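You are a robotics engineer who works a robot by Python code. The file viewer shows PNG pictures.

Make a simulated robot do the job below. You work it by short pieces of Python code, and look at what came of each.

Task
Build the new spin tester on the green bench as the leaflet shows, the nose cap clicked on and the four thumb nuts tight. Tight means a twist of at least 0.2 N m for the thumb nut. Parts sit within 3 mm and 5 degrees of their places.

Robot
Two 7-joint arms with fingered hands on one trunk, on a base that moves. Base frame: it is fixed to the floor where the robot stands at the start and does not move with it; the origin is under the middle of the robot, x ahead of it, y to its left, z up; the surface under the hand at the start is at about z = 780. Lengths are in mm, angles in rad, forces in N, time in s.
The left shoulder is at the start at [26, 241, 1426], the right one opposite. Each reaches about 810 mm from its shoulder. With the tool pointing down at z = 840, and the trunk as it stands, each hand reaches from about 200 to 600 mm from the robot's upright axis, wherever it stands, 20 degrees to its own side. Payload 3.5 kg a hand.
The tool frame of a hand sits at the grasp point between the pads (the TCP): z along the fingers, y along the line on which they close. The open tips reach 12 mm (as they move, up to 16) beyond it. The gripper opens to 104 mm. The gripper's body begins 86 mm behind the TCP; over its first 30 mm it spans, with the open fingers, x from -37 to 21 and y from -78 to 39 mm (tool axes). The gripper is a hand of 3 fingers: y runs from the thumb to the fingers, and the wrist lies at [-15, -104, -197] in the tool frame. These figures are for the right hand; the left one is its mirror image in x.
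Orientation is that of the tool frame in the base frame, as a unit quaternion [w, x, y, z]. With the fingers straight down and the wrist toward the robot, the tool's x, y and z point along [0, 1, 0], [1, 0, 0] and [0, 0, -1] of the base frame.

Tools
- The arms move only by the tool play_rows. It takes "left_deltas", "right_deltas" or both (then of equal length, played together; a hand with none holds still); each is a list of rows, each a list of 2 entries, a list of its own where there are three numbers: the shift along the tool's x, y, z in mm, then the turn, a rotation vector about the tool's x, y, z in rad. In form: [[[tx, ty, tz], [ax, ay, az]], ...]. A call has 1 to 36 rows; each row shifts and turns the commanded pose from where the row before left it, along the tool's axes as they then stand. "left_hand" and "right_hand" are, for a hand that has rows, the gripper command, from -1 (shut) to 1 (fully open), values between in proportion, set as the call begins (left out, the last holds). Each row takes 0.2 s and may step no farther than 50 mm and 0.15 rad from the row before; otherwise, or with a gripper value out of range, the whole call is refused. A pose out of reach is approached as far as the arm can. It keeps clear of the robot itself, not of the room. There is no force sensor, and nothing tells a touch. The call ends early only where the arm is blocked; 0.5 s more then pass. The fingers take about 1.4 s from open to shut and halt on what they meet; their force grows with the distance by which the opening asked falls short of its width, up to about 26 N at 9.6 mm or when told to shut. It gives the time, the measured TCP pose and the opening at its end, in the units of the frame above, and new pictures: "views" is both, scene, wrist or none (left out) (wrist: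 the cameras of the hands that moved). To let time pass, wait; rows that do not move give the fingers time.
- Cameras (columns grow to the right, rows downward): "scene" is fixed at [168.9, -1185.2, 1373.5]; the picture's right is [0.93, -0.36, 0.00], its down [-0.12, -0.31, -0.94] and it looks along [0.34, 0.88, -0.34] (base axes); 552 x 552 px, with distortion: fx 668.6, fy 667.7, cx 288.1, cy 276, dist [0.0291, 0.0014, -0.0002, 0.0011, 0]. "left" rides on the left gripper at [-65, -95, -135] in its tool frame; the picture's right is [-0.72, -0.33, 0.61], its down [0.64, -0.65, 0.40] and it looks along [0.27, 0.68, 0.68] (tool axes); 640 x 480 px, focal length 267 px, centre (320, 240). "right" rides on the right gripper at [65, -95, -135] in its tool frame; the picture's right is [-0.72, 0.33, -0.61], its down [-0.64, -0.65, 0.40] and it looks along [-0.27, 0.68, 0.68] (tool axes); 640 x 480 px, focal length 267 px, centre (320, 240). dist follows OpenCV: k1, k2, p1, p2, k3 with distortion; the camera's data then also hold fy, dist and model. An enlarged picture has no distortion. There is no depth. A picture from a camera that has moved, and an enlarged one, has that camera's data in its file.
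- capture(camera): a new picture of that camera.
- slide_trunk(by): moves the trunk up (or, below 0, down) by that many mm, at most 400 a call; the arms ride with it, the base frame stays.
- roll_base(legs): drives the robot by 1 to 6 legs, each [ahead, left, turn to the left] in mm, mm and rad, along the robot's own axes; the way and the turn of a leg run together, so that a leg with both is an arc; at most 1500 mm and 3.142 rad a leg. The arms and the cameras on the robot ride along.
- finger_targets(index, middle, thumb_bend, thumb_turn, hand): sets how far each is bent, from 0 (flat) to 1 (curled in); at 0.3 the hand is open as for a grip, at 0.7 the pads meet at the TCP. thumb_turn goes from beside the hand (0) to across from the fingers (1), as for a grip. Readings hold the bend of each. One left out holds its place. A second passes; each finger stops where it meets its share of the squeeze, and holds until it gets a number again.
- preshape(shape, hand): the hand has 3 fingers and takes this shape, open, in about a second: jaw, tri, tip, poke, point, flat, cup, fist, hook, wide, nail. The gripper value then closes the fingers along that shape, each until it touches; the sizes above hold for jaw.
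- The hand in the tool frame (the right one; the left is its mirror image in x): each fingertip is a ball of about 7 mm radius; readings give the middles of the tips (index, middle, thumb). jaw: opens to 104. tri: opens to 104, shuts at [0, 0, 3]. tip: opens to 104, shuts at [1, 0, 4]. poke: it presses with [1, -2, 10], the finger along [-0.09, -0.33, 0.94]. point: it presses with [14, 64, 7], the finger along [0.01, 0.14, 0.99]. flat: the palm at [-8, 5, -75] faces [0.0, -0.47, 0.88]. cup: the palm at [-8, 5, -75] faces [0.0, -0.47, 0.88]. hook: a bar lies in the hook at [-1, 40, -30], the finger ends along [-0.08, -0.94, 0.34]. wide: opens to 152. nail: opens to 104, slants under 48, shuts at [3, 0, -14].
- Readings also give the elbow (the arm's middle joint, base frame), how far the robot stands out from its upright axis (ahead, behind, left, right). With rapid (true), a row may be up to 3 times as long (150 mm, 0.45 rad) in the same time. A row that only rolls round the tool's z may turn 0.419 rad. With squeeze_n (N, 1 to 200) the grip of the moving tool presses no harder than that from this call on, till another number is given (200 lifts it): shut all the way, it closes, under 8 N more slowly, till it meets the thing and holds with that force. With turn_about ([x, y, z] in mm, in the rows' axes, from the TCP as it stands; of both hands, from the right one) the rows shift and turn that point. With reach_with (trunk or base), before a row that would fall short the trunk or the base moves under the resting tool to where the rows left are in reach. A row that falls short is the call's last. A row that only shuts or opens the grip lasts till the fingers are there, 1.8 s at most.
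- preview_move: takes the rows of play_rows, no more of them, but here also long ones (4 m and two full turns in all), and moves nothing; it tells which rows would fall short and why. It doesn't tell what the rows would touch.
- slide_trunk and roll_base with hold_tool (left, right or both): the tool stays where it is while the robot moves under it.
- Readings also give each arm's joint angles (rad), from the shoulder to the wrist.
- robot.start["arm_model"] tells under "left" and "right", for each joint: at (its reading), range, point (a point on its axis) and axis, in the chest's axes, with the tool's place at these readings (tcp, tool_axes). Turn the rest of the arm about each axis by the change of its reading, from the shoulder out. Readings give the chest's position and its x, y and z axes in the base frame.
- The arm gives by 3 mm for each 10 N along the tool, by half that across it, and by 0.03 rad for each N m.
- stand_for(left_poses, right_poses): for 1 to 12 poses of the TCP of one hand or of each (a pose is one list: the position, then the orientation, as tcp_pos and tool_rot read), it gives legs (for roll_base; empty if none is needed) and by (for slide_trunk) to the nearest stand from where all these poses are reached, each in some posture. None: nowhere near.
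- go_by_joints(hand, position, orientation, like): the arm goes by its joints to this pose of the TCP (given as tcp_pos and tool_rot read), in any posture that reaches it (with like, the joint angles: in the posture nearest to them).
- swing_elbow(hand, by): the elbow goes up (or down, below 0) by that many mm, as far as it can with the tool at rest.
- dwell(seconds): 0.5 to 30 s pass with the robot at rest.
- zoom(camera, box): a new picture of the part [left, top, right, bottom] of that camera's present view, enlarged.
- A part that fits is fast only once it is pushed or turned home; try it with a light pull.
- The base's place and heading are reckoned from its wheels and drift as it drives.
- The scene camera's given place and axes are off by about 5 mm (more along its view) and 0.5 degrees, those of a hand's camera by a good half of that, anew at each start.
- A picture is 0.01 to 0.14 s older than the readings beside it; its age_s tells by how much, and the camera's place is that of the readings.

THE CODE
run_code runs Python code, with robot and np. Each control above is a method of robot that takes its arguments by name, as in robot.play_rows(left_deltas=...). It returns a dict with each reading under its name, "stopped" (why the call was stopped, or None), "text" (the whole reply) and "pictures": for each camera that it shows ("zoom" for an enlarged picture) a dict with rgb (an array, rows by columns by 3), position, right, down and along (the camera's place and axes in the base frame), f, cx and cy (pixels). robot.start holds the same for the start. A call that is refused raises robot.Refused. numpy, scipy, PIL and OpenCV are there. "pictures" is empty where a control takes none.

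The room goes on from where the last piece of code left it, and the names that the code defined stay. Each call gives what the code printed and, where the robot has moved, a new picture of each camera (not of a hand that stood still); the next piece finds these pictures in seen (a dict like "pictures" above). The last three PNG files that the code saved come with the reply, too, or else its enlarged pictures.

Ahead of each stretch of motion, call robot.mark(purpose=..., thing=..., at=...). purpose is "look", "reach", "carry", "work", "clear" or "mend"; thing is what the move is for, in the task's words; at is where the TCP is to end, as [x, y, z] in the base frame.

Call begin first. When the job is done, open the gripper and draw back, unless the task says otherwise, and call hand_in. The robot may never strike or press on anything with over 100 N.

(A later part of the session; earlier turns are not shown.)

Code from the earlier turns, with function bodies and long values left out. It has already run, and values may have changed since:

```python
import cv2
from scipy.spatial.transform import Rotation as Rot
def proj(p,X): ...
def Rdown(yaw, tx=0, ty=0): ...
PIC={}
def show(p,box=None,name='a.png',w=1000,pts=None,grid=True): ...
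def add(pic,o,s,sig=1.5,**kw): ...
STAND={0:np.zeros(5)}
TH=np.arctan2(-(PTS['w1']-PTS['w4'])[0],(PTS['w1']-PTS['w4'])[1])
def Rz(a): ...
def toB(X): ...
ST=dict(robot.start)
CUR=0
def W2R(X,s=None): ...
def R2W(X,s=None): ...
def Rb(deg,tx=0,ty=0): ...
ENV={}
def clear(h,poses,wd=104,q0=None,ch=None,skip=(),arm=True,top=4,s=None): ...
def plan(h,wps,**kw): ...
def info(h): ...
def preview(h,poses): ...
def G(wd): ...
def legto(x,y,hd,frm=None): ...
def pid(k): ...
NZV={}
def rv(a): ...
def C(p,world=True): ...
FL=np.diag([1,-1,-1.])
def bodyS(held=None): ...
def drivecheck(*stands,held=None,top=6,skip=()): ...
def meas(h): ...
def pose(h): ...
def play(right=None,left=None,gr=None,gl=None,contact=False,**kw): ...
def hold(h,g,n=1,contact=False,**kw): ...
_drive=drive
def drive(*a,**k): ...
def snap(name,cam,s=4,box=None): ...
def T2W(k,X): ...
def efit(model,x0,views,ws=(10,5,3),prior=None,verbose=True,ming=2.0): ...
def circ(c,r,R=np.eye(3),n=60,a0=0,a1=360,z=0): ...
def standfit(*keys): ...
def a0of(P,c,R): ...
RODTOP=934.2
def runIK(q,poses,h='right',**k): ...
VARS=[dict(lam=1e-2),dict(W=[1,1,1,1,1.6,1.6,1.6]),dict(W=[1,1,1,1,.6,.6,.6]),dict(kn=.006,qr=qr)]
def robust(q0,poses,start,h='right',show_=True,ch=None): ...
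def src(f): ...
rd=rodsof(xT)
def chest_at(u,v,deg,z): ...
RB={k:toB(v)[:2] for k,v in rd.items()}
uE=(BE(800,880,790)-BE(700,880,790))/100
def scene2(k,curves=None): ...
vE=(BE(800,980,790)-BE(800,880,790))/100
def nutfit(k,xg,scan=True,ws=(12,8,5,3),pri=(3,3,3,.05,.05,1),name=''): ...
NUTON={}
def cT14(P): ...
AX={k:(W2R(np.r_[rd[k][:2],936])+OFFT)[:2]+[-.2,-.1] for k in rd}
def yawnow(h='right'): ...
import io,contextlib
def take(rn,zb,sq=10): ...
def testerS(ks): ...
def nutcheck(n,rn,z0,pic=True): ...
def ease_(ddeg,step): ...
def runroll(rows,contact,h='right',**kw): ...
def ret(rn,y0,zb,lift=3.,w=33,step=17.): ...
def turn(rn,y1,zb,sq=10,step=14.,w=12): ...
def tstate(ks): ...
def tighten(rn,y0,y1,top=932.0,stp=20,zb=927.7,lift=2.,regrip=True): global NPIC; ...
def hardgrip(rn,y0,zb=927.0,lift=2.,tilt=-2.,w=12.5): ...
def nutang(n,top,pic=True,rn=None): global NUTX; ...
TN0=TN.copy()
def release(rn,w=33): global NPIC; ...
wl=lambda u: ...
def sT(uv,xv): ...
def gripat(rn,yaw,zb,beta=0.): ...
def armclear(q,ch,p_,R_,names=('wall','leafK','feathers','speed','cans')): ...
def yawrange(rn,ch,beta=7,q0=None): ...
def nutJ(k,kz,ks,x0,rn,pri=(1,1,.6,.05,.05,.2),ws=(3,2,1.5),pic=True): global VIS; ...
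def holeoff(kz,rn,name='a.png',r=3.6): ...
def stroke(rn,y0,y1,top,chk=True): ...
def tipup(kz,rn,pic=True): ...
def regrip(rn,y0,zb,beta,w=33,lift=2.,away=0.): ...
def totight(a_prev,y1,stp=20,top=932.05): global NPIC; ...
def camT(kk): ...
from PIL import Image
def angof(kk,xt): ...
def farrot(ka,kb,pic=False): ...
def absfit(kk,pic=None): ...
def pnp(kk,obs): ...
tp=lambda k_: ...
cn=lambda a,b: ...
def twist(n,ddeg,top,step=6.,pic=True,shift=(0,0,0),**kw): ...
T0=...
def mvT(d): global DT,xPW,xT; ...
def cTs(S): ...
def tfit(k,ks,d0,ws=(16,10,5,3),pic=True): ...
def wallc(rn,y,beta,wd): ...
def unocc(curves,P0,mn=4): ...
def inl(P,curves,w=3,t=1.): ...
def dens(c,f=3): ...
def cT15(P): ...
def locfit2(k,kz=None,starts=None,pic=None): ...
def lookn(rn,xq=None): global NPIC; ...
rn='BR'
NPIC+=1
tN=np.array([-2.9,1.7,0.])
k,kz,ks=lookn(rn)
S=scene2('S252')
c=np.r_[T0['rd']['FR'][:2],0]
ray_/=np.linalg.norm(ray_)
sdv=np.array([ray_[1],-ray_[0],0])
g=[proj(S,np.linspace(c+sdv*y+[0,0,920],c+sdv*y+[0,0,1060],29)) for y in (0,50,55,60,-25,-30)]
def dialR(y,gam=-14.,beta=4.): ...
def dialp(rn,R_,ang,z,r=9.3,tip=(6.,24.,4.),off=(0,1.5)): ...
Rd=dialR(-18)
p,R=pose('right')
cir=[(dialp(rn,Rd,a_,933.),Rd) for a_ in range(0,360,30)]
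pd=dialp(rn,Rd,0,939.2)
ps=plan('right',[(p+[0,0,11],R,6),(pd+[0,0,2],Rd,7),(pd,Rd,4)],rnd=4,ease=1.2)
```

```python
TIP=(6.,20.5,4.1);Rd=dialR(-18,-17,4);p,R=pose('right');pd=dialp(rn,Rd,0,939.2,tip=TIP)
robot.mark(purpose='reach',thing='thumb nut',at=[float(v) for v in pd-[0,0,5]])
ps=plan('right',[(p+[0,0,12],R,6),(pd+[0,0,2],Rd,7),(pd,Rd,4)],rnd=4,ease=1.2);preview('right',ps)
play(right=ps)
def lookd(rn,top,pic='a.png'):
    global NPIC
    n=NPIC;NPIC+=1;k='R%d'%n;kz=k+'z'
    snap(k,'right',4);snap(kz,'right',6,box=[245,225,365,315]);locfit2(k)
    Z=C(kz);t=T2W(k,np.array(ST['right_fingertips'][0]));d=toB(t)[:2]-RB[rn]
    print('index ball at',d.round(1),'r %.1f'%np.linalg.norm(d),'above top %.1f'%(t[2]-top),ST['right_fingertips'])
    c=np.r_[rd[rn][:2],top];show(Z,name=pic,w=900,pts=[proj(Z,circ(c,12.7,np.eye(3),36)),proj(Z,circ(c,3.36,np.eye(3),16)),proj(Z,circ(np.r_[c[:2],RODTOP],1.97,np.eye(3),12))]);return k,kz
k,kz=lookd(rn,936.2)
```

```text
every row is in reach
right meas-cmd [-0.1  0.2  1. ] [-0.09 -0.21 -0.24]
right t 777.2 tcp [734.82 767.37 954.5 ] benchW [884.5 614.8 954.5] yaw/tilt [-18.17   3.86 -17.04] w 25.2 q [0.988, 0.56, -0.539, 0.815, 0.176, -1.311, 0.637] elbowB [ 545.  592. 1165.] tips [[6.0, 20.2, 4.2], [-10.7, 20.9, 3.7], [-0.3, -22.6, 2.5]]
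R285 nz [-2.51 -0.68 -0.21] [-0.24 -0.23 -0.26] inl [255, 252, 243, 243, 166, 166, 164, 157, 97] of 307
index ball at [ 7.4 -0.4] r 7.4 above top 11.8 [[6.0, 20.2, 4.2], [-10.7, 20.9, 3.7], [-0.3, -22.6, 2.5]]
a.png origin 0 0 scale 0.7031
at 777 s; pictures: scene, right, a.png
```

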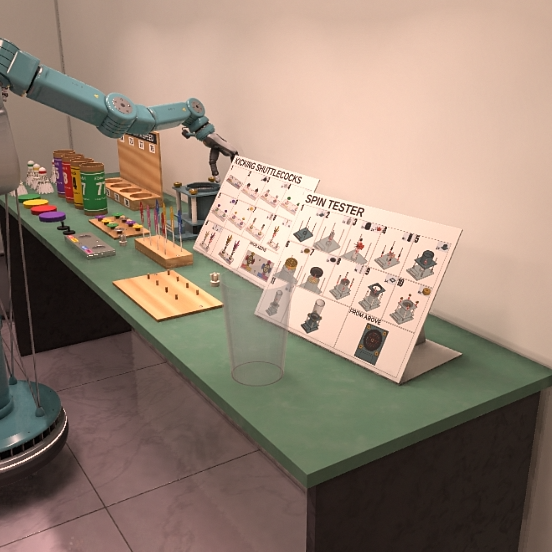

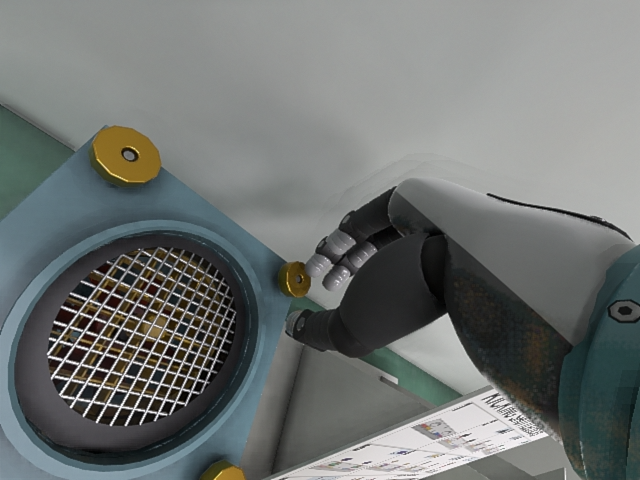

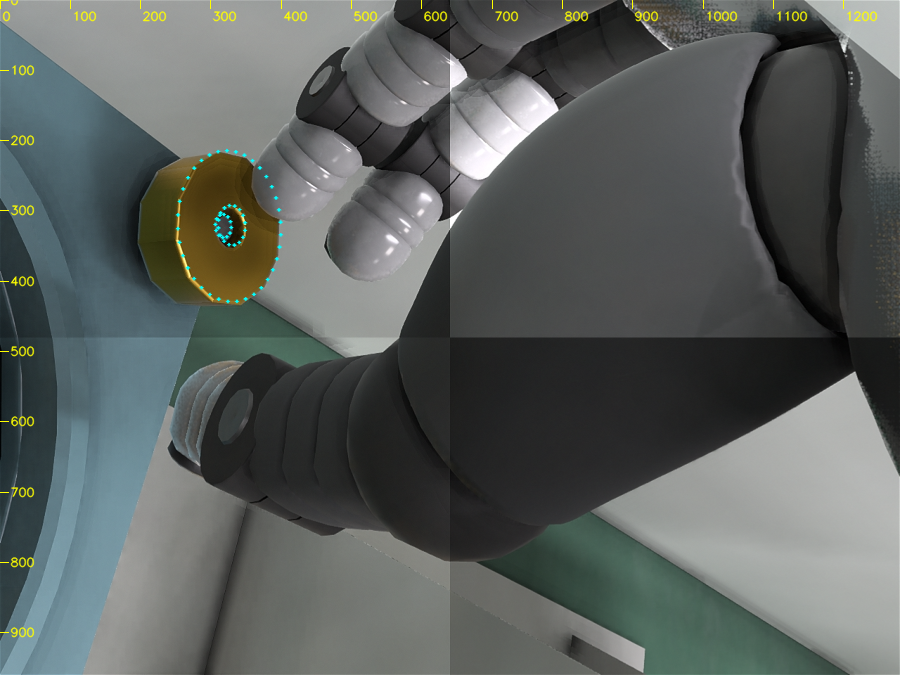

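```python
p,R=pose('right');DC=p-uE*9.2;DZ=p[2]-4.3     # circle centre for the TCP, and TCP height at touch for top=936.2
def dial(a0,turns,top0,press=2.2,r=9.2,step=28.,lead=None):
    R_=pose('right')[1];tot=360*turns;n=int(np.ceil(tot/step))+1;w=np.ones(n);w[[0,-1]]=.5;s=np.cumsum(w)/w.sum()*tot
    f=lambda a,z:(np.r_[(DC+r*(np.cos(np.radians(a))*uE+np.sin(np.radians(a))*vE))[:2],z],R_);z0=DZ+top0-936.2-press
    ps=[f(a0,z0+dz) for dz in (lead or [])]+[f(a0-x,z0-x/360*1.1) for x in s]
    return play(right=ps+[ps[-1]],contact=True)
robot.mark(purpose='work',thing='thumb nut',at=[float(v) for v in p-[0,0,7]])
dial(0,1,936.2,lead=[4.5,2,.5])
k,kz=lookd(rn,935.2)
```

```text
right meas-cmd [0.  1.8 4.5] [ 0.15 -0.43  0.02]
right t 781.3 tcp [734.82 767.37 946.9 ] benchW [884.5 614.8 946.9] yaw/tilt [-18.17   3.86 -17.04] w 25.7 q [0.991, 0.565, -0.576, 0.808, 0.201, -1.293, 0.658] elbowB [ 545.  592. 1166.] tips [[6.0, 20.2, 4.2], [-10.7, 20.9, 3.7], [-0.3, -22.6, 2.5]]
R286 nz [-4.05  0.99  4.38] [-0.   -0.58 -0.03] inl [232, 232, 229, 131, 111, 93, 82, 71, 58] of 290
index ball at [7.6 2.2] r 7.9 above top 10.0 [[6.0, 20.2, 4.2], [-10.7, 20.9, 3.7], [-0.3, -22.6, 2.5]]
a.png origin 0 0 scale 0.7031
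at 782 s; pictures: scene, right, a.png
```

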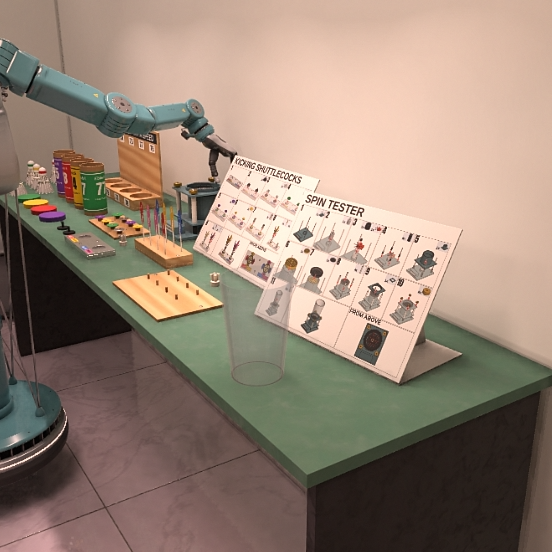

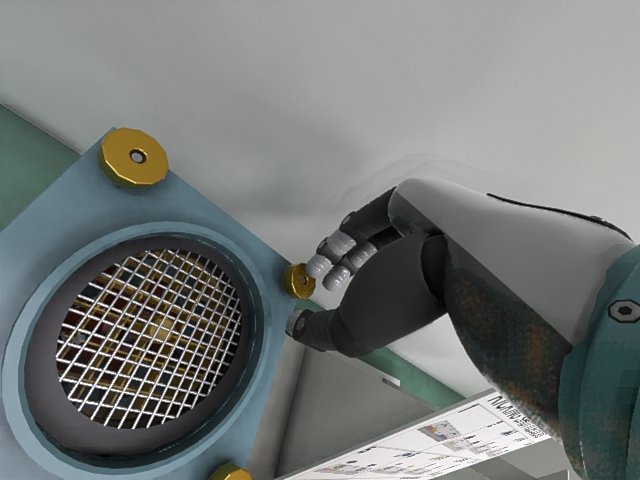

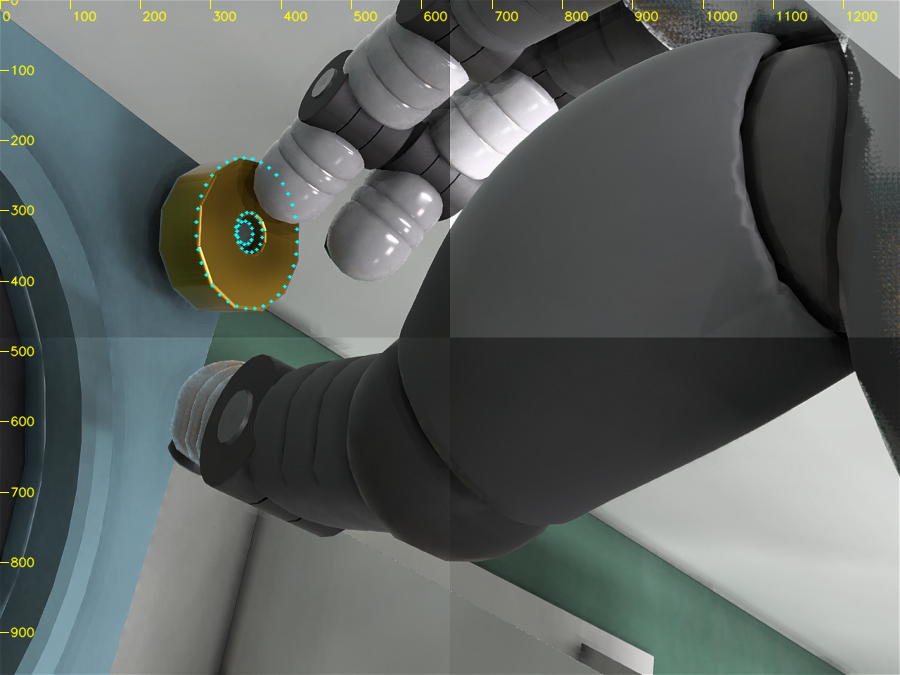

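```python
def topfit(kz,rn,z0,pic=None):
    """height of the nut's top from where the rod's tip lies in its hole"""
    Z=C(kz);I=np.eye(3);a0=a0of(Z,np.r_[rd[rn][:2],z0],I)
    def m(e,P):
        c=np.r_[rd[rn][:2]+e[:2],e[2]];return [circ(c,3.36,I,24),circ(c,12.65,I,24,a0-100,a0+100),circ(np.r_[c[:2],RODTOP],1.97,I,16)]
    e=efit(m,[0,0,z0],[Z],ws=(6,4,2.5,1.5),prior=[1,1,1.5],verbose=False);print(kz,e.round(2))
    if pic:q=np.ravel(proj(Z,np.r_[rd[rn][:2],z0]));show(Z,name=pic,w=700,box=[q[0]-60,q[1]-60,q[0]+60,q[1]+60],pts=[proj(Z,c) for c in m(e,Z)])
    return e
topfit('R285z',rn,936.2,'a.png');topfit('R286z',rn,935.8,'b.png')
ims=[]
for kk,c_ in (('R285z',(328,322)),('R286z',(354,332))):
    ims.append(cv2.resize(PIC[kk]['rgb'][c_[1]-130:c_[1]+130,c_[0]-140:c_[0]+110],None,fx=2.6,fy=2.6,interpolation=cv2.INTER_CUBIC))
Image.fromarray(np.clip(np.hstack(ims).astype(float)*1.6,0,255).astype(np.uint8)).save('c.png')
```

```text
R285z [ -0.15  -0.52 936.09]
a.png origin 270 260 scale 5.8333
R286z [ -0.3   -0.11 935.71]
b.png origin 298 270 scale 5.8333
at 782 s; pictures: a.png, b.png, c.png
```

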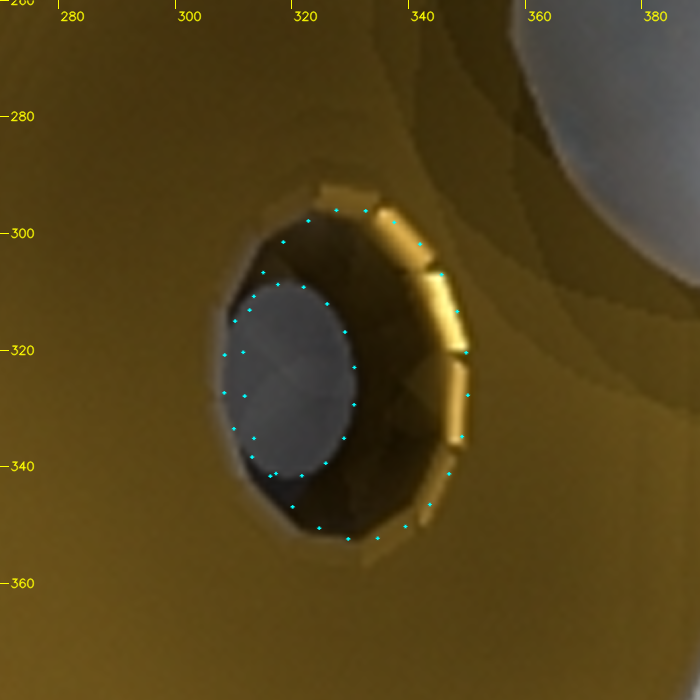

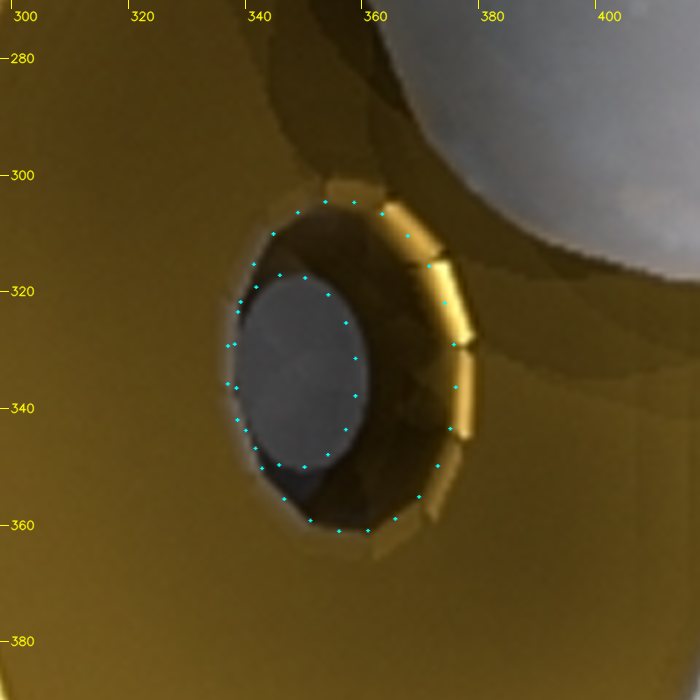

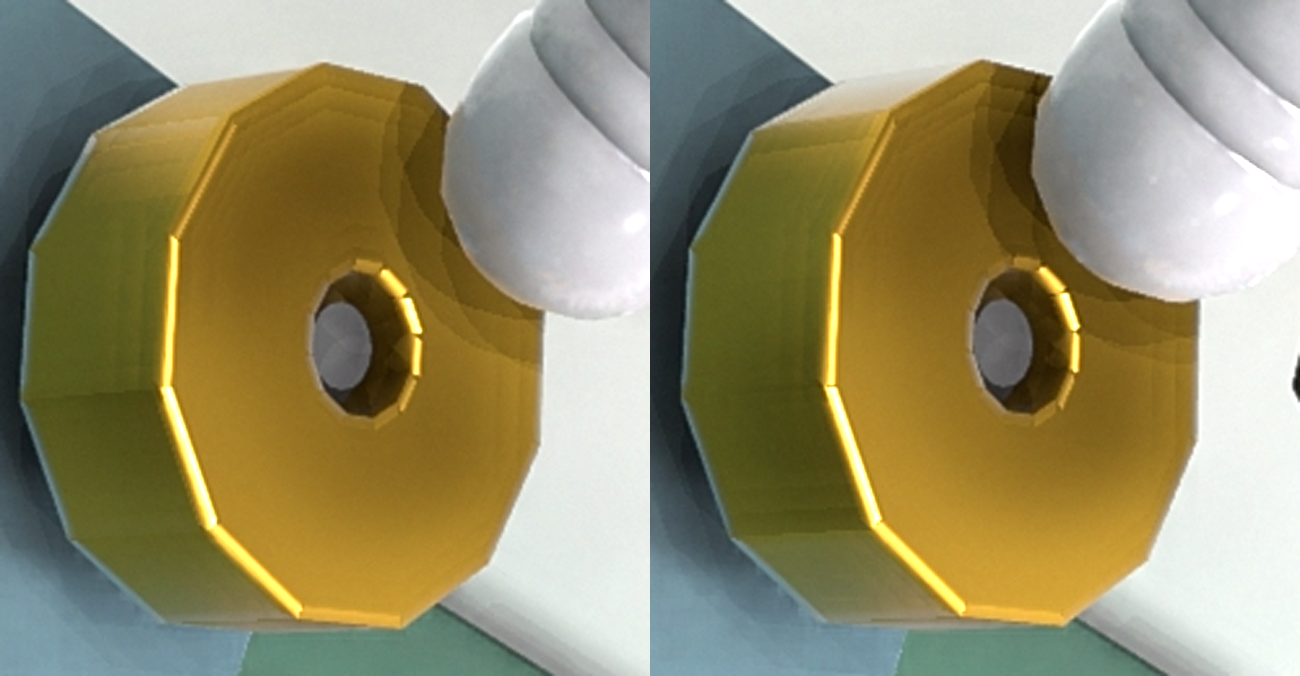

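```python
DZ+=1.5
dial(0,75/360,936.2,press=2.3,step=20)
k,kz=lookd(rn,936.1);topfit(kz,rn,936.0)
q=np.ravel(proj(C(kz),np.r_[rd[rn][:2],936.])).astype(int)
ims=[ims[1],cv2.resize(PIC[kz]['rgb'][q[1]-130:q[1]+130,q[0]-140:q[0]+110],None,fx=2.6,fy=2.6,interpolation=cv2.INTER_CUBIC)]
Image.fromarray(np.clip(np.hstack(ims).astype(float)*1.6,0,255).astype(np.uint8)).save('c.png')
```

```text
right meas-cmd [ 1.8 -1.9  0.7] [-0.11 -0.34 -0.27]
right t 783.3 tcp [729.74 757.38 949.17] benchW [877.6 605.9 949.2] yaw/tilt [-18.17   3.86 -17.04] w 27.0 q [0.951, 0.602, -0.564, 0.878, 0.209, -1.319, 0.663] elbowB [ 538.  575. 1162.] tips [[5.5, 22.7, 4.2], [-10.7, 20.9, 3.7], [-0.3, -22.6, 2.5]]
R287 nz [-0.85 -2.21 -1.05] [-0.5  -0.52 -0.68] inl [238, 151, 110, 95, 89, 81, 76, 69, 66] of 317
index ball at [  3.7 -13.6] r 14.0 above top 6.7 [[5.5, 22.7, 4.2], [-10.7, 20.9, 3.7], [-0.3, -22.6, 2.5]]
a.png origin 0 0 scale 0.7031
R287z [ -0.15  -0.57 935.77]
at 784 s; pictures: scene, right, a.png, c.png
```

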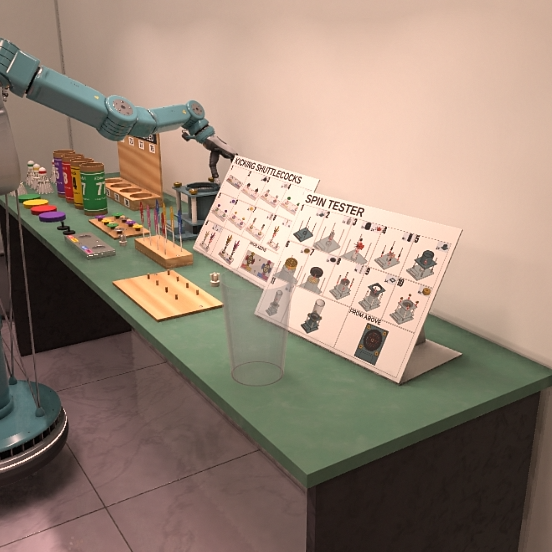

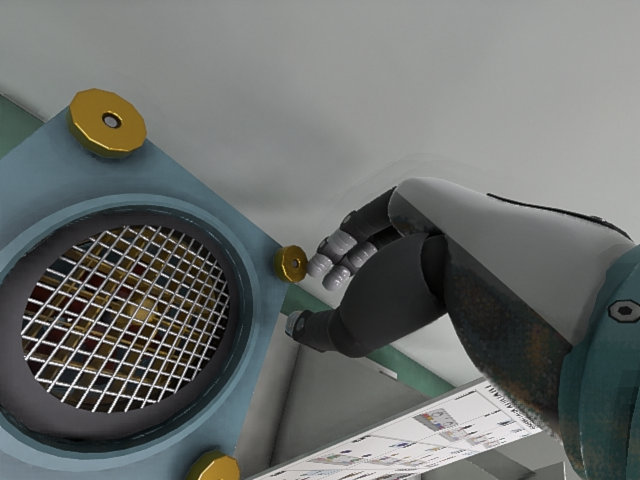

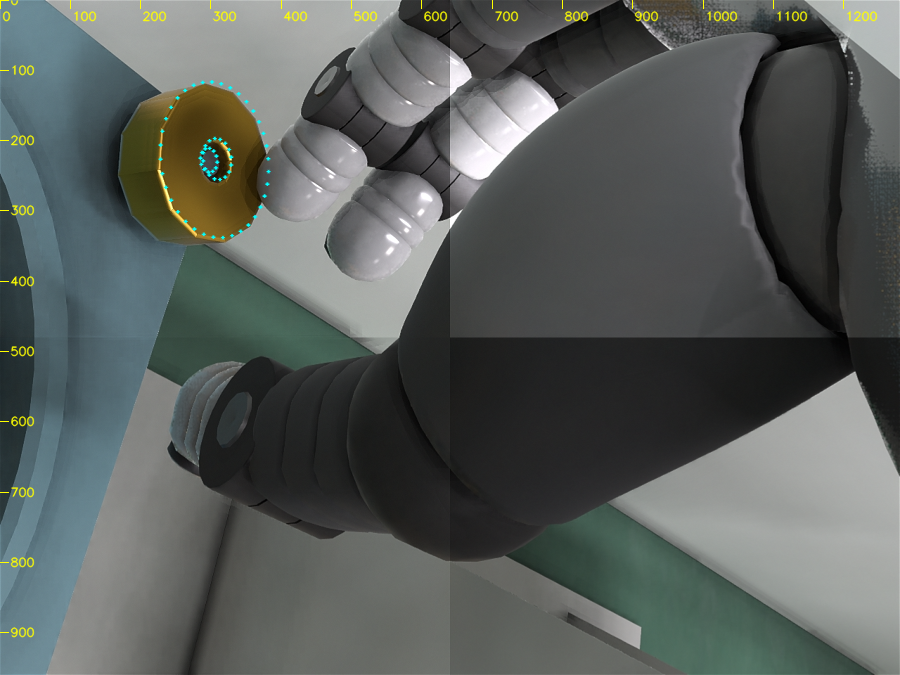

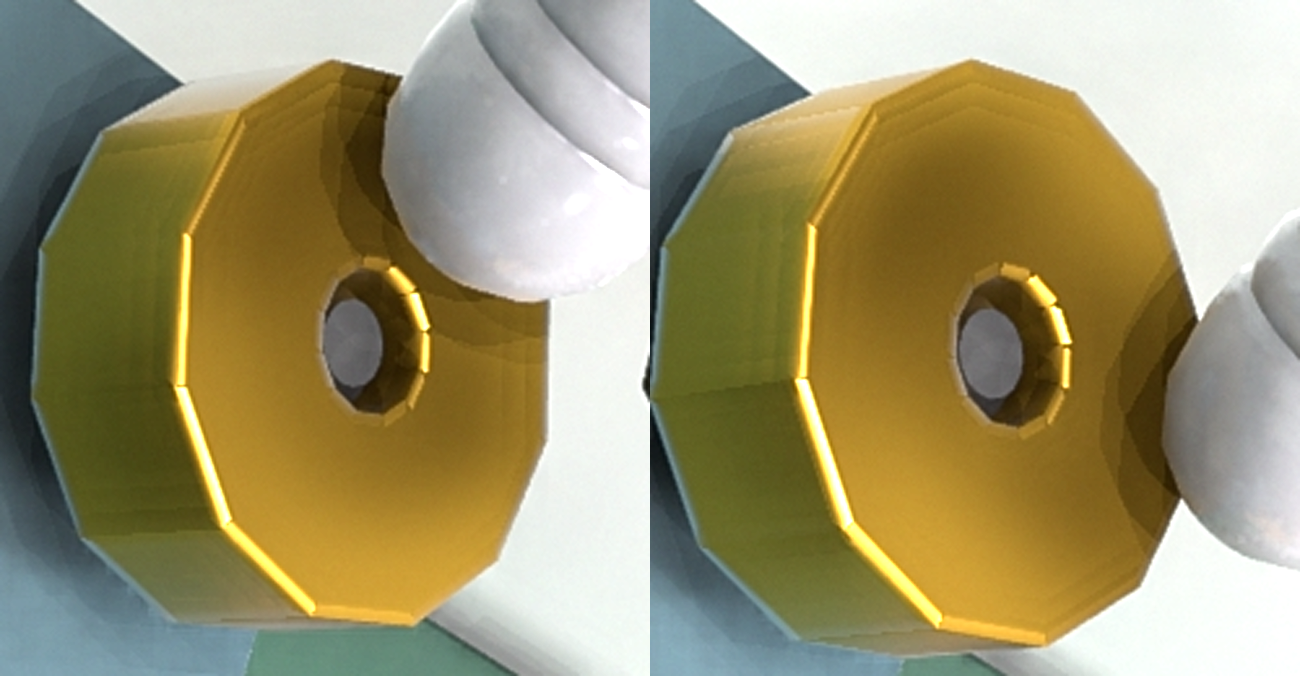

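```python
ENV['nBR']=('c',RB['BR'].copy(),13,922,936.3)
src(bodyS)
for st in ((170,830,25.4),(200,830,25.4),(200,830,35),(190,850,40),(220,840,30)):
    ch=chest_at(*st,1306);print(st,'BL',yawrange('BL',ch,-7),'BR',yawrange('BR',ch,-2))
    drivecheck(st,top=4,skip=('wall','nBR','rodBR','top','tcollar','wBR','scr','duct','rodBL','nBL','wBL','nFR','rodFR','wFR','ductpl','leafK'))
```

```text
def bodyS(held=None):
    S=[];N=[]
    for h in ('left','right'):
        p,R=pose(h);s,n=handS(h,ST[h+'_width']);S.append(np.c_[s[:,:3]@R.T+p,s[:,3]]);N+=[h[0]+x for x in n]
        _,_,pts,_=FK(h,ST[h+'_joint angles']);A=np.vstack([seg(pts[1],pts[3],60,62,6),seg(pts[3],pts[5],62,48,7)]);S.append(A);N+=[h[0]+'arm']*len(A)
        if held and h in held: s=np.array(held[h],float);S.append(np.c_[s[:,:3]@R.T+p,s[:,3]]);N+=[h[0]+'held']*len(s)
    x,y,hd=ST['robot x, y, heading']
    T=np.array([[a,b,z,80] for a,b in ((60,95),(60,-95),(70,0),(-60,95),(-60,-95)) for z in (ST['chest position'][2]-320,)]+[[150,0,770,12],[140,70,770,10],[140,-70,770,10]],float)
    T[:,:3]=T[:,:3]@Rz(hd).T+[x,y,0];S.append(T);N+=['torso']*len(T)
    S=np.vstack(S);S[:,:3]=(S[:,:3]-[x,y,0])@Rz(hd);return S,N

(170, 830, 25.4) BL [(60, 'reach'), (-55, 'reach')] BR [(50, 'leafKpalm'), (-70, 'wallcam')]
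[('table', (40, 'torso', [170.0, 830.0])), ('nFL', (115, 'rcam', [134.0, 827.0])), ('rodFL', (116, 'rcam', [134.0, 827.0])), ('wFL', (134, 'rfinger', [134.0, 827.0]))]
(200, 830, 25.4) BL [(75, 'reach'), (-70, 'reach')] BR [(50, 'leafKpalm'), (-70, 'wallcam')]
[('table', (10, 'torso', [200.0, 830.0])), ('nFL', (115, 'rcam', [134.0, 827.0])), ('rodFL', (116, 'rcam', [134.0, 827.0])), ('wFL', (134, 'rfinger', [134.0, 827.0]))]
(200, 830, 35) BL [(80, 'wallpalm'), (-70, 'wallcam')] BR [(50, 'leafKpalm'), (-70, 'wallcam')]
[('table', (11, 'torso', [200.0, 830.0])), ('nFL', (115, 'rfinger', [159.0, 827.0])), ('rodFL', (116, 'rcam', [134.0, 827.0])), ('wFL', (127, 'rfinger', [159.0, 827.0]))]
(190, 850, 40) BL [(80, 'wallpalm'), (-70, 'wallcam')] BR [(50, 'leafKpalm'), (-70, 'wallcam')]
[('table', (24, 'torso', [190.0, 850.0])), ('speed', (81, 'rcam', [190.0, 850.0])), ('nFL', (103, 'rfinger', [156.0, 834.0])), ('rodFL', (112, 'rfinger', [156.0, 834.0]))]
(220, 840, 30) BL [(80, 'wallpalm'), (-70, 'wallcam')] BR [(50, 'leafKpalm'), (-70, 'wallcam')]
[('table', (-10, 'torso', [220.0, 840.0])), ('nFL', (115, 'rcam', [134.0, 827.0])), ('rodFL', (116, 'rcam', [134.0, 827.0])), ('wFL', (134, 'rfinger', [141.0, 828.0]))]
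at 784 s; pictures: none, as the robot has not moved
```

```python
st=(180,838,38);ch=chest_at(*st,1306);print('BL',yawrange('BL',ch,-7),'BR',yawrange('BR',ch,-2));drivecheck(st,top=3,skip=('wall','nBR','rodBR','top','tcollar','wBR','scr','duct','rodBL','nBL','wBL','nFR','rodFR','wFR','ductpl','leafK'))
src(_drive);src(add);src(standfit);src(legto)
p,R=pose('right');g=gripat('BR',15,958,-2);g=(g[0]-uE*14,g[1])
ps=plan('right',[(p+[0,0,7],R,7),(g[0],g[1],12)],rnd=4,ease=1.3);clear('right',ps,wd=27,top=3);preview('right',ps);print(len(ps))
```

```text
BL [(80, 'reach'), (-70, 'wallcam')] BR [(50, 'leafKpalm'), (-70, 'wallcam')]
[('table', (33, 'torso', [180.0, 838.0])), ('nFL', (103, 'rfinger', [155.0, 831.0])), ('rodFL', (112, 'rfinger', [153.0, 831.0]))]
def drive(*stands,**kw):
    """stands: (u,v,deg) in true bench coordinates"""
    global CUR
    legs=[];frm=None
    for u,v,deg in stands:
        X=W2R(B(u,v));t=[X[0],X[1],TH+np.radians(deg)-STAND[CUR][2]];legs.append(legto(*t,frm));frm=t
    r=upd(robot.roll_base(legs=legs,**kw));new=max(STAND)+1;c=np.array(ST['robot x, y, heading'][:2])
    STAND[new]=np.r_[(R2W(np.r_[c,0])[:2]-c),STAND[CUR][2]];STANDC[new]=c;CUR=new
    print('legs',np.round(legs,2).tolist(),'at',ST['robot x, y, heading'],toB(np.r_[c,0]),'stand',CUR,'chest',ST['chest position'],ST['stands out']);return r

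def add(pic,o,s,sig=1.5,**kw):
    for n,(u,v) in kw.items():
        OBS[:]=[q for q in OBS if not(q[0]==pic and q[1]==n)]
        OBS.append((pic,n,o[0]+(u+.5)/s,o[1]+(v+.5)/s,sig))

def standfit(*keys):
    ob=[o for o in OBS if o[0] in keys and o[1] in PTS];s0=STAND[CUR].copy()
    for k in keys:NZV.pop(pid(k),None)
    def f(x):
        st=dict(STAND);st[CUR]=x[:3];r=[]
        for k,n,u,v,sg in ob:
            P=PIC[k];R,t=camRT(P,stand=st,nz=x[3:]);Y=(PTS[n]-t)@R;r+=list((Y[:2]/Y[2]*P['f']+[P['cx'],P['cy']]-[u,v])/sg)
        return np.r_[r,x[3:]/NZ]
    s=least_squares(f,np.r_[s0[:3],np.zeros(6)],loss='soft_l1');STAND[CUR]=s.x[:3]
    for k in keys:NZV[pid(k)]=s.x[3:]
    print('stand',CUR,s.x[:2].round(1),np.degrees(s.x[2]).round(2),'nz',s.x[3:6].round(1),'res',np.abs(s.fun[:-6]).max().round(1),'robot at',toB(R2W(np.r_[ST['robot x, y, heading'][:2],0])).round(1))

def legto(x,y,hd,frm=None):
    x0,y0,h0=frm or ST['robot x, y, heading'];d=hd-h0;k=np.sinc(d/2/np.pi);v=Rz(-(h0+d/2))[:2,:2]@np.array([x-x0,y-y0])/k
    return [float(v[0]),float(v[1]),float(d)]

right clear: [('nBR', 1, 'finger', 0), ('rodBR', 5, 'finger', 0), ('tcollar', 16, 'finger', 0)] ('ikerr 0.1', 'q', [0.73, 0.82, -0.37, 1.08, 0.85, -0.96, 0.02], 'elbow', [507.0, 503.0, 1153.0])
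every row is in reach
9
at 784 s; pictures: scene
```

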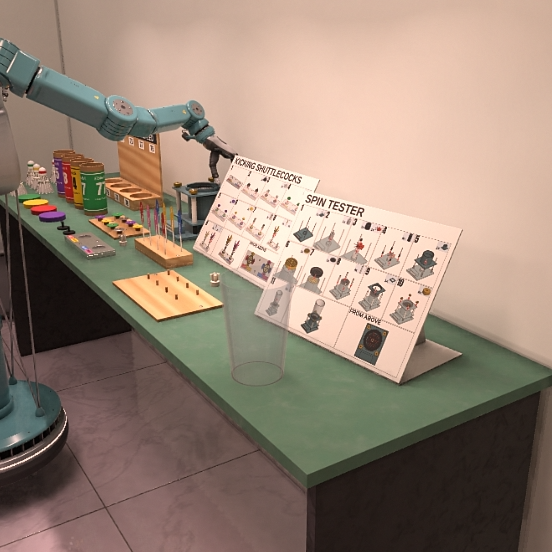

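```python
robot.mark(purpose='reach',thing='thumb nut',at=[float(v) for v in gripat('BR',48,932,-2)[0]])
g=gripat('BR',15,958,-2);g=(g[0]-uE*18,g[1])
play(right=plan('right',[(p+[0,0,7],R,7),(g[0],g[1],12)],rnd=4,ease=1.3))
AXW={k_:R2W(np.r_[AX[k_],0]) for k_ in AX}
r=drive(st,hold_tool='right');print(r.get('stopped'),r['text'][:300]);info('right')
n=NPIC;NPIC+=1;k='R%d'%n;snap(k,'right',4);P=C(k)
show(P,name='a.png',w=1280,pts=[proj(P,c) for c in cT14(P)])
```

```text
right meas-cmd [ 0.5  0.  -0.5] [-0.2  -0.06  0.17]
right t 786.5 tcp [728.22 766.37 960.96] benchW [877.8 615.1 961. ] yaw/tilt [15.14 -1.97 -0.16] w 24.7 q [0.71, 0.82, -0.354, 1.101, 0.843, -0.972, 0.024] elbowB [ 505.  497. 1150.] tips [[6.0, 20.7, 3.9], [-10.7, 20.9, 3.7], [-0.3, -22.6, 2.5]]
legs [[44.86, -15.11, 0.22]] at [4.5, 858.5, 0.842] [191.2  836.95   0.  ] stand 8 chest [16.2, 876.0, 1306.5] [480.0, 240.0, 581.0, 645.0]
None clock: 789.1
left_tcp_pos: [47.6, 1372.7, 1163.8]
left_tool_rot: [0.0, 0.327, 0.945, 0.0]
left_width: 58.1
left_shape: jaw
left_bend: [0.48, 0.48, 0.48, 1.0]
left_fingertips: [[-5.3, 36.1, 3.9], [11.2, 35.7, 4.7], [-0.4, -37.4, 3.2]]
left_joint angles: [0.799, 1.1, -0.356, 2.337, 1.037, -1.751, 0.88
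right t 789.1 tcp [725.13 762.25 961.33] benchW [874.  611.6 961.3] yaw/tilt [14.75 -2.12  0.02] w 24.7 q [-0.346, 1.232, 0.258, 1.567, 1.007, -0.761, 0.398] elbowB [ 525.  441. 1208.] tips [[6.0, 20.7, 3.9], [-10.7, 20.9, 3.7], [-0.3, -22.6, 2.5]]
a.png origin 0 0 scale 0.5
at 789 s; pictures: scene, right, left, a.png
```

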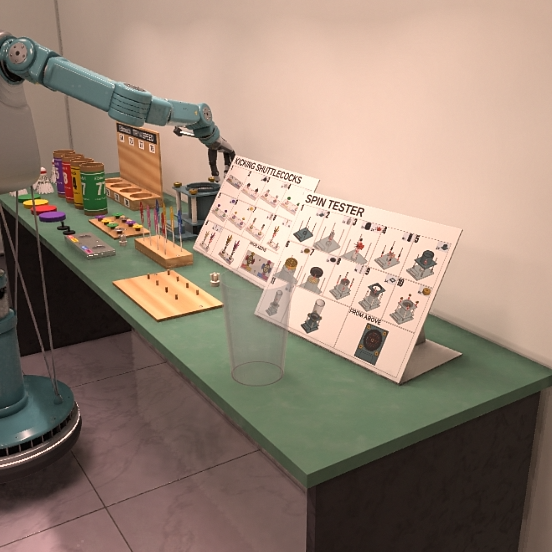

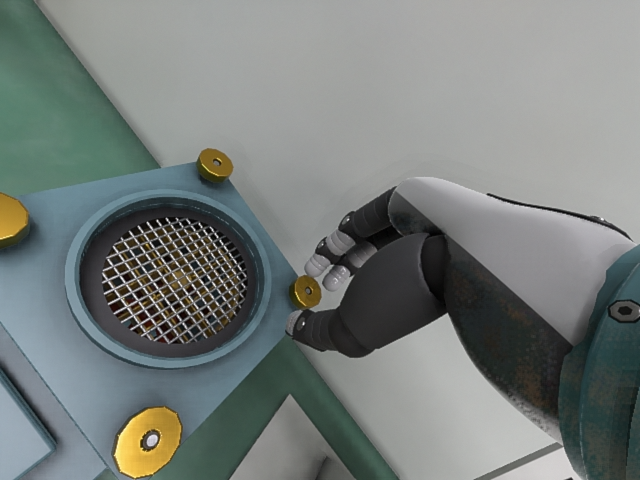

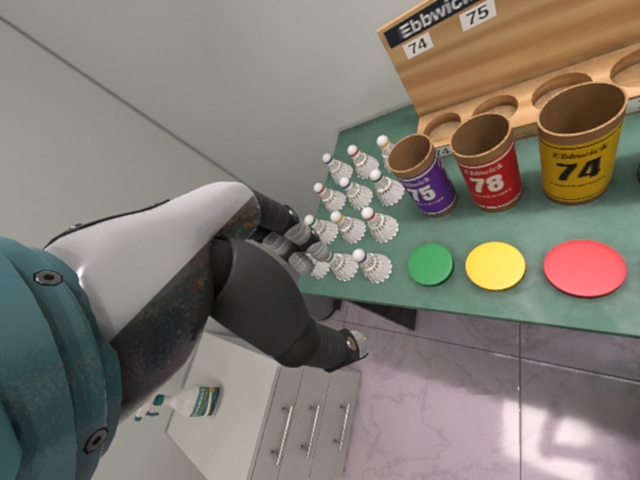

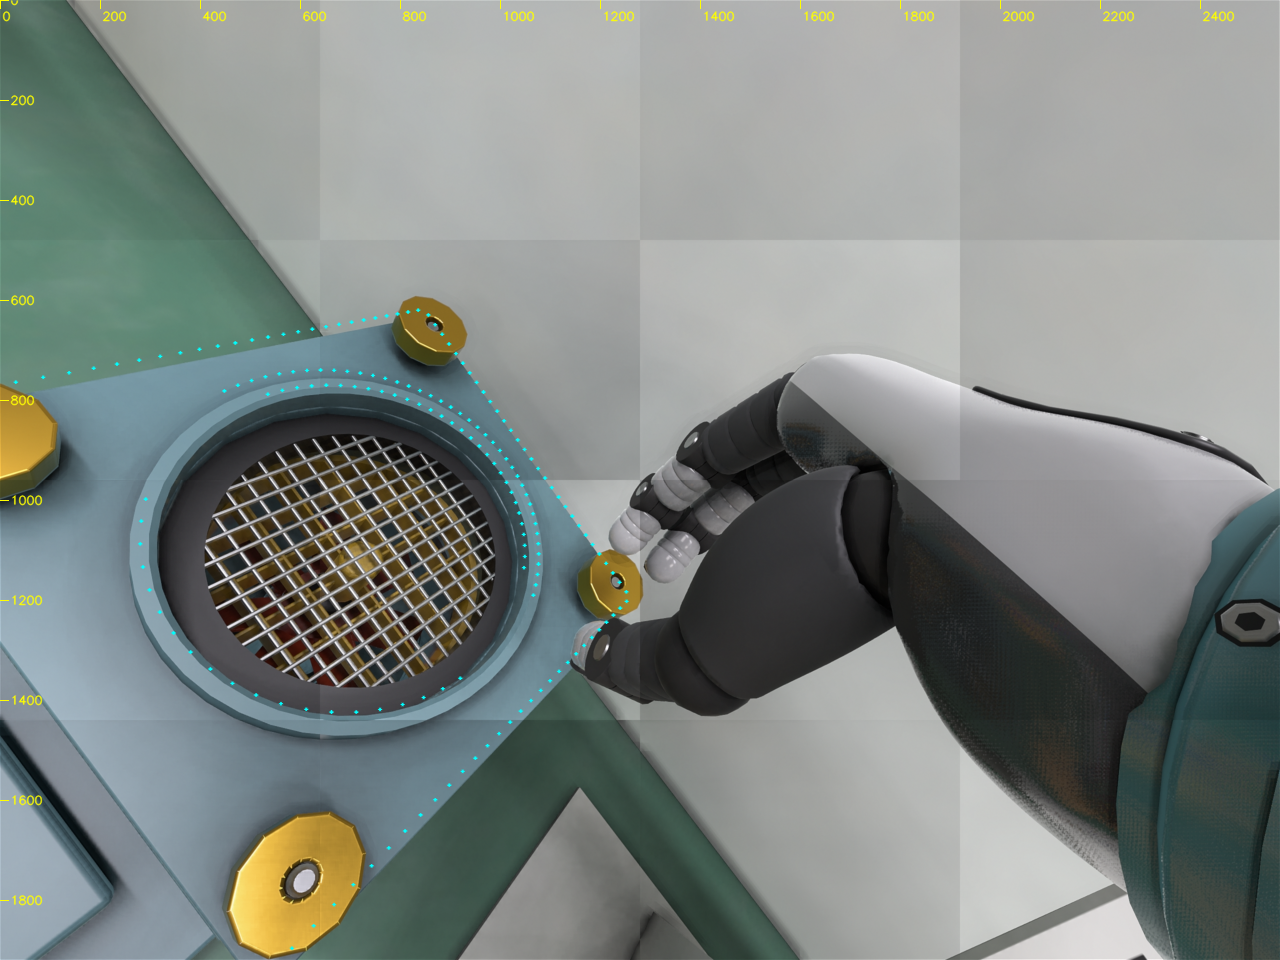

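```python
locfit2(k,starts=[(a_,b_,c_) for a_ in (-3,0,2) for b_ in (2,4.5) for c_ in (0,)],pic='a.png')
e=NZV[pid(k)].copy();P=C(k);tw=T2W(k,np.zeros(3));tr=PIC[k]['tcp'][0]
STAND[CUR][2]+=e[5]*.7;STAND[CUR][:2]+=(tw-R2W(tr))[:2];print(STAND[CUR],'z off',(tw-R2W(tr))[2])
locfit2(k,starts=[(0,0,0),(0,0,1),(1,0,0)])
for k_ in AX:AX[k_]=W2R(rd[k_])[:2]
print(AX)
q0=np.array(ST['right_joint angles'])
for y1 in (48,-68):
    gs=[gripat('BR',yy,931,-2) for yy in np.linspace(15,y1,12)];Q=robust(q0,gs,pose('right'));print(y1,armclear(Q[-1],None,*gs[-1]));preview('right',[(p_+[0,0,20],R_) for p_,R_ in gs])
```

```text
R288 nz [-0.77  2.71  0.66] [ 0.05 -0.02 -0.  ] inl [307, 306, 304, 301, 197, 192] of 363
a.png origin 0 574 scale 0.7429
[-8.79  2.48  0.03] z off 0.7005666177828971
R288 nz [-0.06 -0.07  0.67] [ 0.04 -0.02 -0.01] inl [313, 309, 304] of 362
{'FR': array([626.9 , 747.17]), 'FL': array([609.49, 865.9 ]), 'BL': array([728.22, 883.32]), 'BR': array([745.63, 764.59])}
end [ 0.15  1.13 -0.02  1.07  1.65 -0.92 -0.86] err 0.1 margin [0.81 1.33 2.31 0.95 1.21 1.08 2.14] | j1 of variants [0.15, 0.15, 0.15, 0.15] errs [0, 0, 0, 0] max j2 1.23
48 (np.float64(12.359920709936901), 'leafK', 'palm')
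every row is in reach
end [ 0.53  0.77 -0.15  1.21  0.07 -1.71  1.58] err 0.1 margin [0.81 1.17 2.31 0.95 1.83 0.3  1.42] | j1 of variants [0.53, 0.53, 0.52, 0.52] errs [0, 0, 0, 0] max j2 1.23
-68 (np.float64(19.87082549837305), 'wall', 'cam')
every row is in reach
at 789 s; pictures: scene, a.png
```

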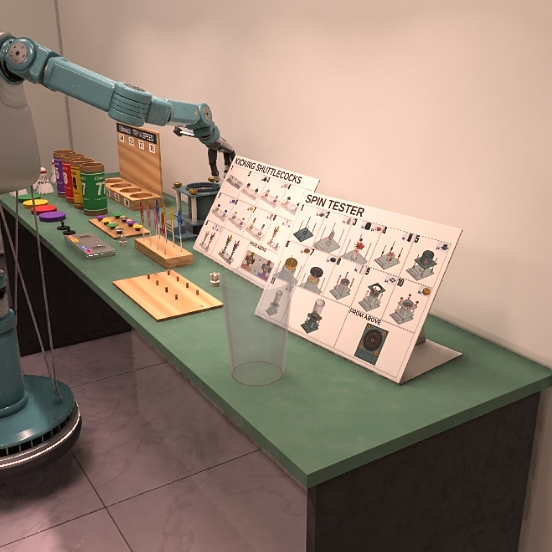

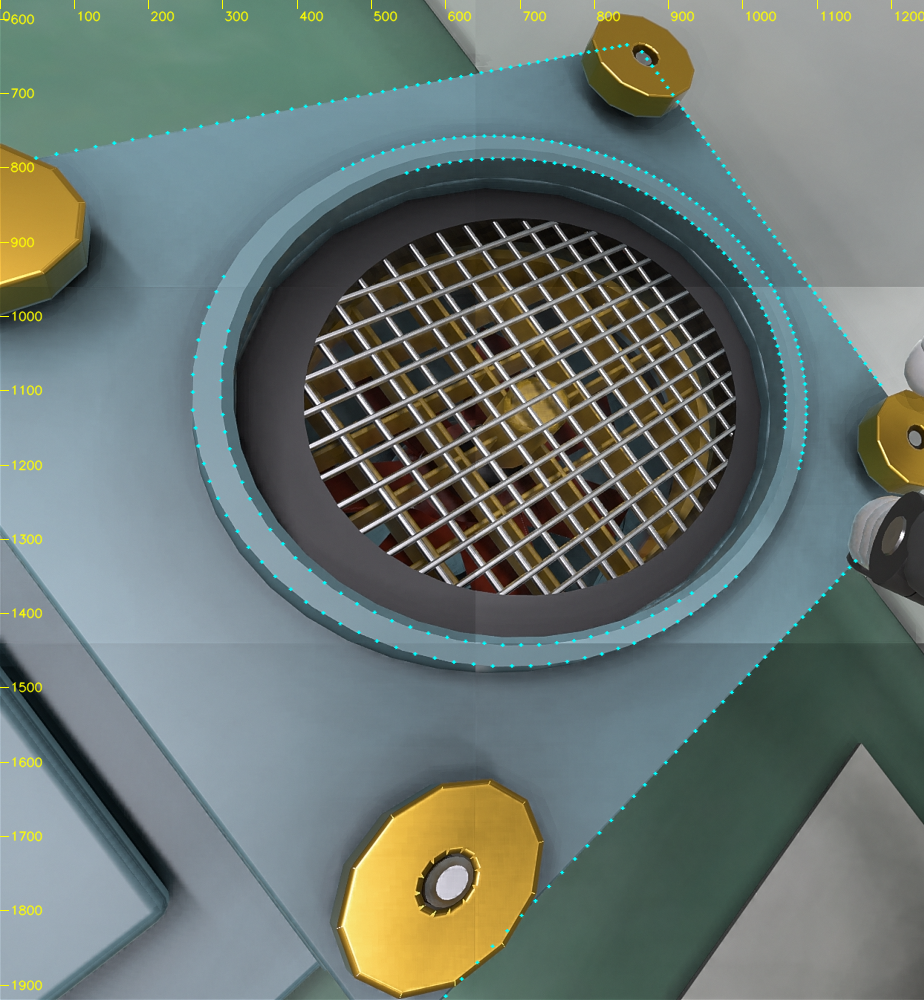

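```python
TN=TN0.copy();rn='BR';BETA=-2.
def ret2(rn,y0,zb,beta,lift=8.,away=1.5,w=29,zero=True,pre=0.):
    p,R=pose('right');y=yawnow();c0=p+R@(TN+[0,0,3.3]);b0=np.degrees(Rot.from_matrix(Rb(y).T@R).as_rotvec()[0]);ye=y0+pre
    n=int(np.ceil((ye-y-8)/8.1));ys=np.r_[y+1,np.linspace(y+4,ye-4,n+1),ye-1,ye];m=len(ys);ps=[(p,R)] if zero else []
    for i,yy in enumerate(ys):
        f=(i+1)/m;h=(.55 if i==0 else .55 if i==m-2 else 0 if i==m-1 else 1);a=away*min(1,h*2)*np.clip((50-abs(yy))/15,0,1)
        pp,RR=gripat(rn,yy,c0[2]*(1-f)+zb*f+lift*h,b0*(1-f)+beta*f);ps.append((pp-uE*a,RR))
    if pre:ps+=[gripat(rn,y0+pre*.4,zb,beta),gripat(rn,y0,zb,beta)]
    return ps
def turn2(rn,y1,zb0,zb1,beta):
    p,R=pose('right');y=yawnow();n=int(np.ceil((y-y1-9)/8.1));ys=np.r_[np.linspace(y-4.5,y1+4.5,n+1),y1]
    return [(p,R)]+[gripat(rn,yy,zb0+(zb1-zb0)*(y-yy)/(y-y1),beta) for yy in ys]
def go(ps,contact,tag='',**kw):
    with contextlib.redirect_stdout(io.StringIO()):r=play(right=ps,contact=contact,**kw)
    e=meas('right')[0]-ps[-1][0];print(tag,'yaw %.0f'%yawnow(),'e(uvz)',np.round([e@uE,e@vE,e[2]],1),'w',ST['right_width'],ST['right_fingertips'],'t',ST['clock'],r.get('stopped') or '')
    return not r.get('stopped') and np.abs(e).max()<5
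g=gripat(rn,45,932.0,BETA)
ps=plan('right',[(g[0]+[0,0,13],g[1],12),(g[0],g[1],6)],rnd=4,ease=1.3);clear('right',ps,wd=29,top=4);preview('right',ps)
go(ps,False,gr=G(30))
def nutang(n,top,pic=True,rn=None):
    k='R%dz'%n;Z=snap(k,'right',6,box=[250,255,356,335]);pm,Rm=meas('right');p,R=pose('right')
    rn=rn or min(AX,key=lambda a:np.linalg.norm(AX[a]-p[:2]))
    t=Rm.T@(np.r_[AX[rn],top-.6]-(pm*.75+p*.25));xg=np.zeros(6);xg[:3]=FL.T@t
    up=FL.T@(R.T@[0,0,1.]);xg[3:5]=[-up[1],up[0]]
    with contextlib.redirect_stdout(io.StringIO()):x,cv_=nutfit(k,xg,pri=(2,2,.3,.004,.004,1),ws=(20,12,8,5,3))
    ym=-Rot.from_matrix(Rdown(TH).T@Rm).as_euler('ZXY',degrees=True)[0];a=np.degrees(x[5]);tt=FL@x[:3];dw=(p+R@tt)[:2]-AX[rn]
    print('  nut in tool',tt.round(1),'angle in hand %.1f'%(a%30),'on bench %.1f'%((a+ym)%30),'hand lag %.2f'%(ym-yawnow()),'give in tool',(R.T@(pm-p)).round(1),'axis off (uv)',np.round([dw@uE[:2],dw@vE[:2]],1))
    if pic:show(Z,name='a.png',w=800,pts=cv_)
    global NUTX;NUTX=tt
    return (a+ym)%30
a=nutang(NPIC,935.9);NPIC+=1
```

```text
right clear: [('nBR', 2, 'finger', 7), ('top', 6, 'finger', 8), ('rodBR', 12, 'finger', 8), ('tcollar', 14, 'finger', 8)] ('ikerr 0.1', 'q', [0.11, 1.15, -0.03, 1.12, 1.65, -0.87, -0.78], 'elbow', [556.0, 481.0, 1184.0])
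every row is in reach
 yaw 45 e(uvz) [-0.1  0.4 -0.7] w 27.1 [[6.4, 21.9, 4.6], [-11.2, 22.1, 3.5], [-0.3, -22.6, 2.5]] t 791.3 
  nut in tool [-1.7  0.3 -0.6] angle in hand 10.9 on bench 25.8 hand lag -0.02 give in tool [0.1 0.1 0.2] axis off (uv) [-1.1  0.2]
a.png origin 0 0 scale 1.25
at 791 s; pictures: scene, right, a.png
```

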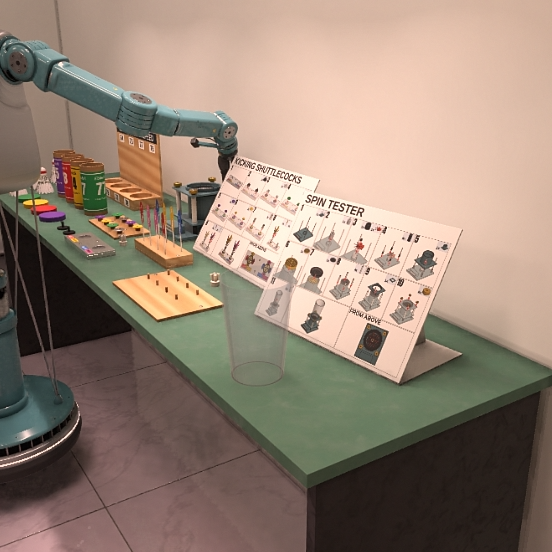

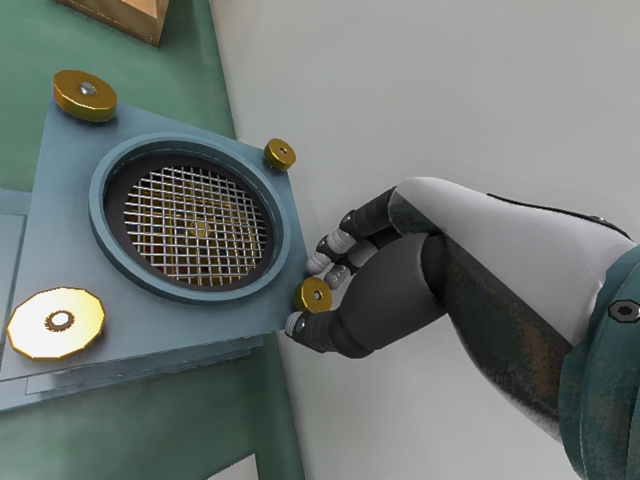

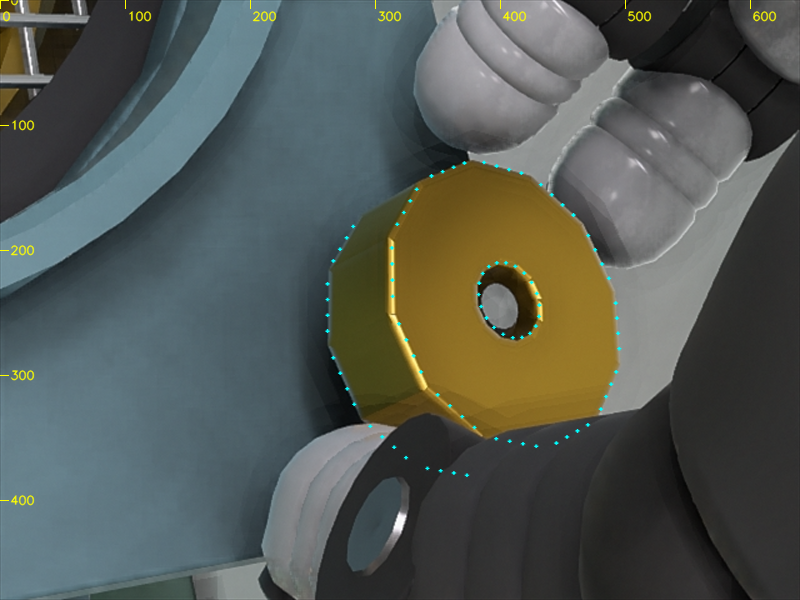

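```python
AX[rn]=AX[rn]-0.6*uE[:2]
robot.mark(purpose='work',thing='thumb nut',at=[float(v) for v in gripat(rn,-67,931.5,BETA)[0]])
ps=turn2(rn,-67,932.0,931.4,BETA);go(ps,True,'turn',gr=G(12),squeeze_n=10)
a=nutang(NPIC,935.7);NPIC+=1
k,kz,ks=lookn(rn);topfit(kz,rn,935.6,'b.png');print(tstate(ks))
```

```text
turn yaw -67 e(uvz) [-0.2  0.4 -0.1] w 19.5 [[7.7, 14.8, 4.3], [-10.6, 15.6, 3.0], [0.3, -17.5, 2.7]] t 795.5 
  nut in tool [-2.1  1.6  0. ] angle in hand 10.2 on bench 3.2 hand lag -0.05 give in tool [ 0.  -0.4  0. ] axis off (uv) [ 0.5 -0.3]
a.png origin 0 0 scale 1.25
R291 nz [-1.64  0.06 -1.64] [-0.49 -0.02  0.34] inl [132, 132, 129, 129, 129, 125, 91, 86, 52] of 154
R291z [ -0.17   0.02 935.86]
b.png origin 347 165 scale 5.8333
[0.45, 0.37]
at 796 s; pictures: scene, right, a.png, b.png
```

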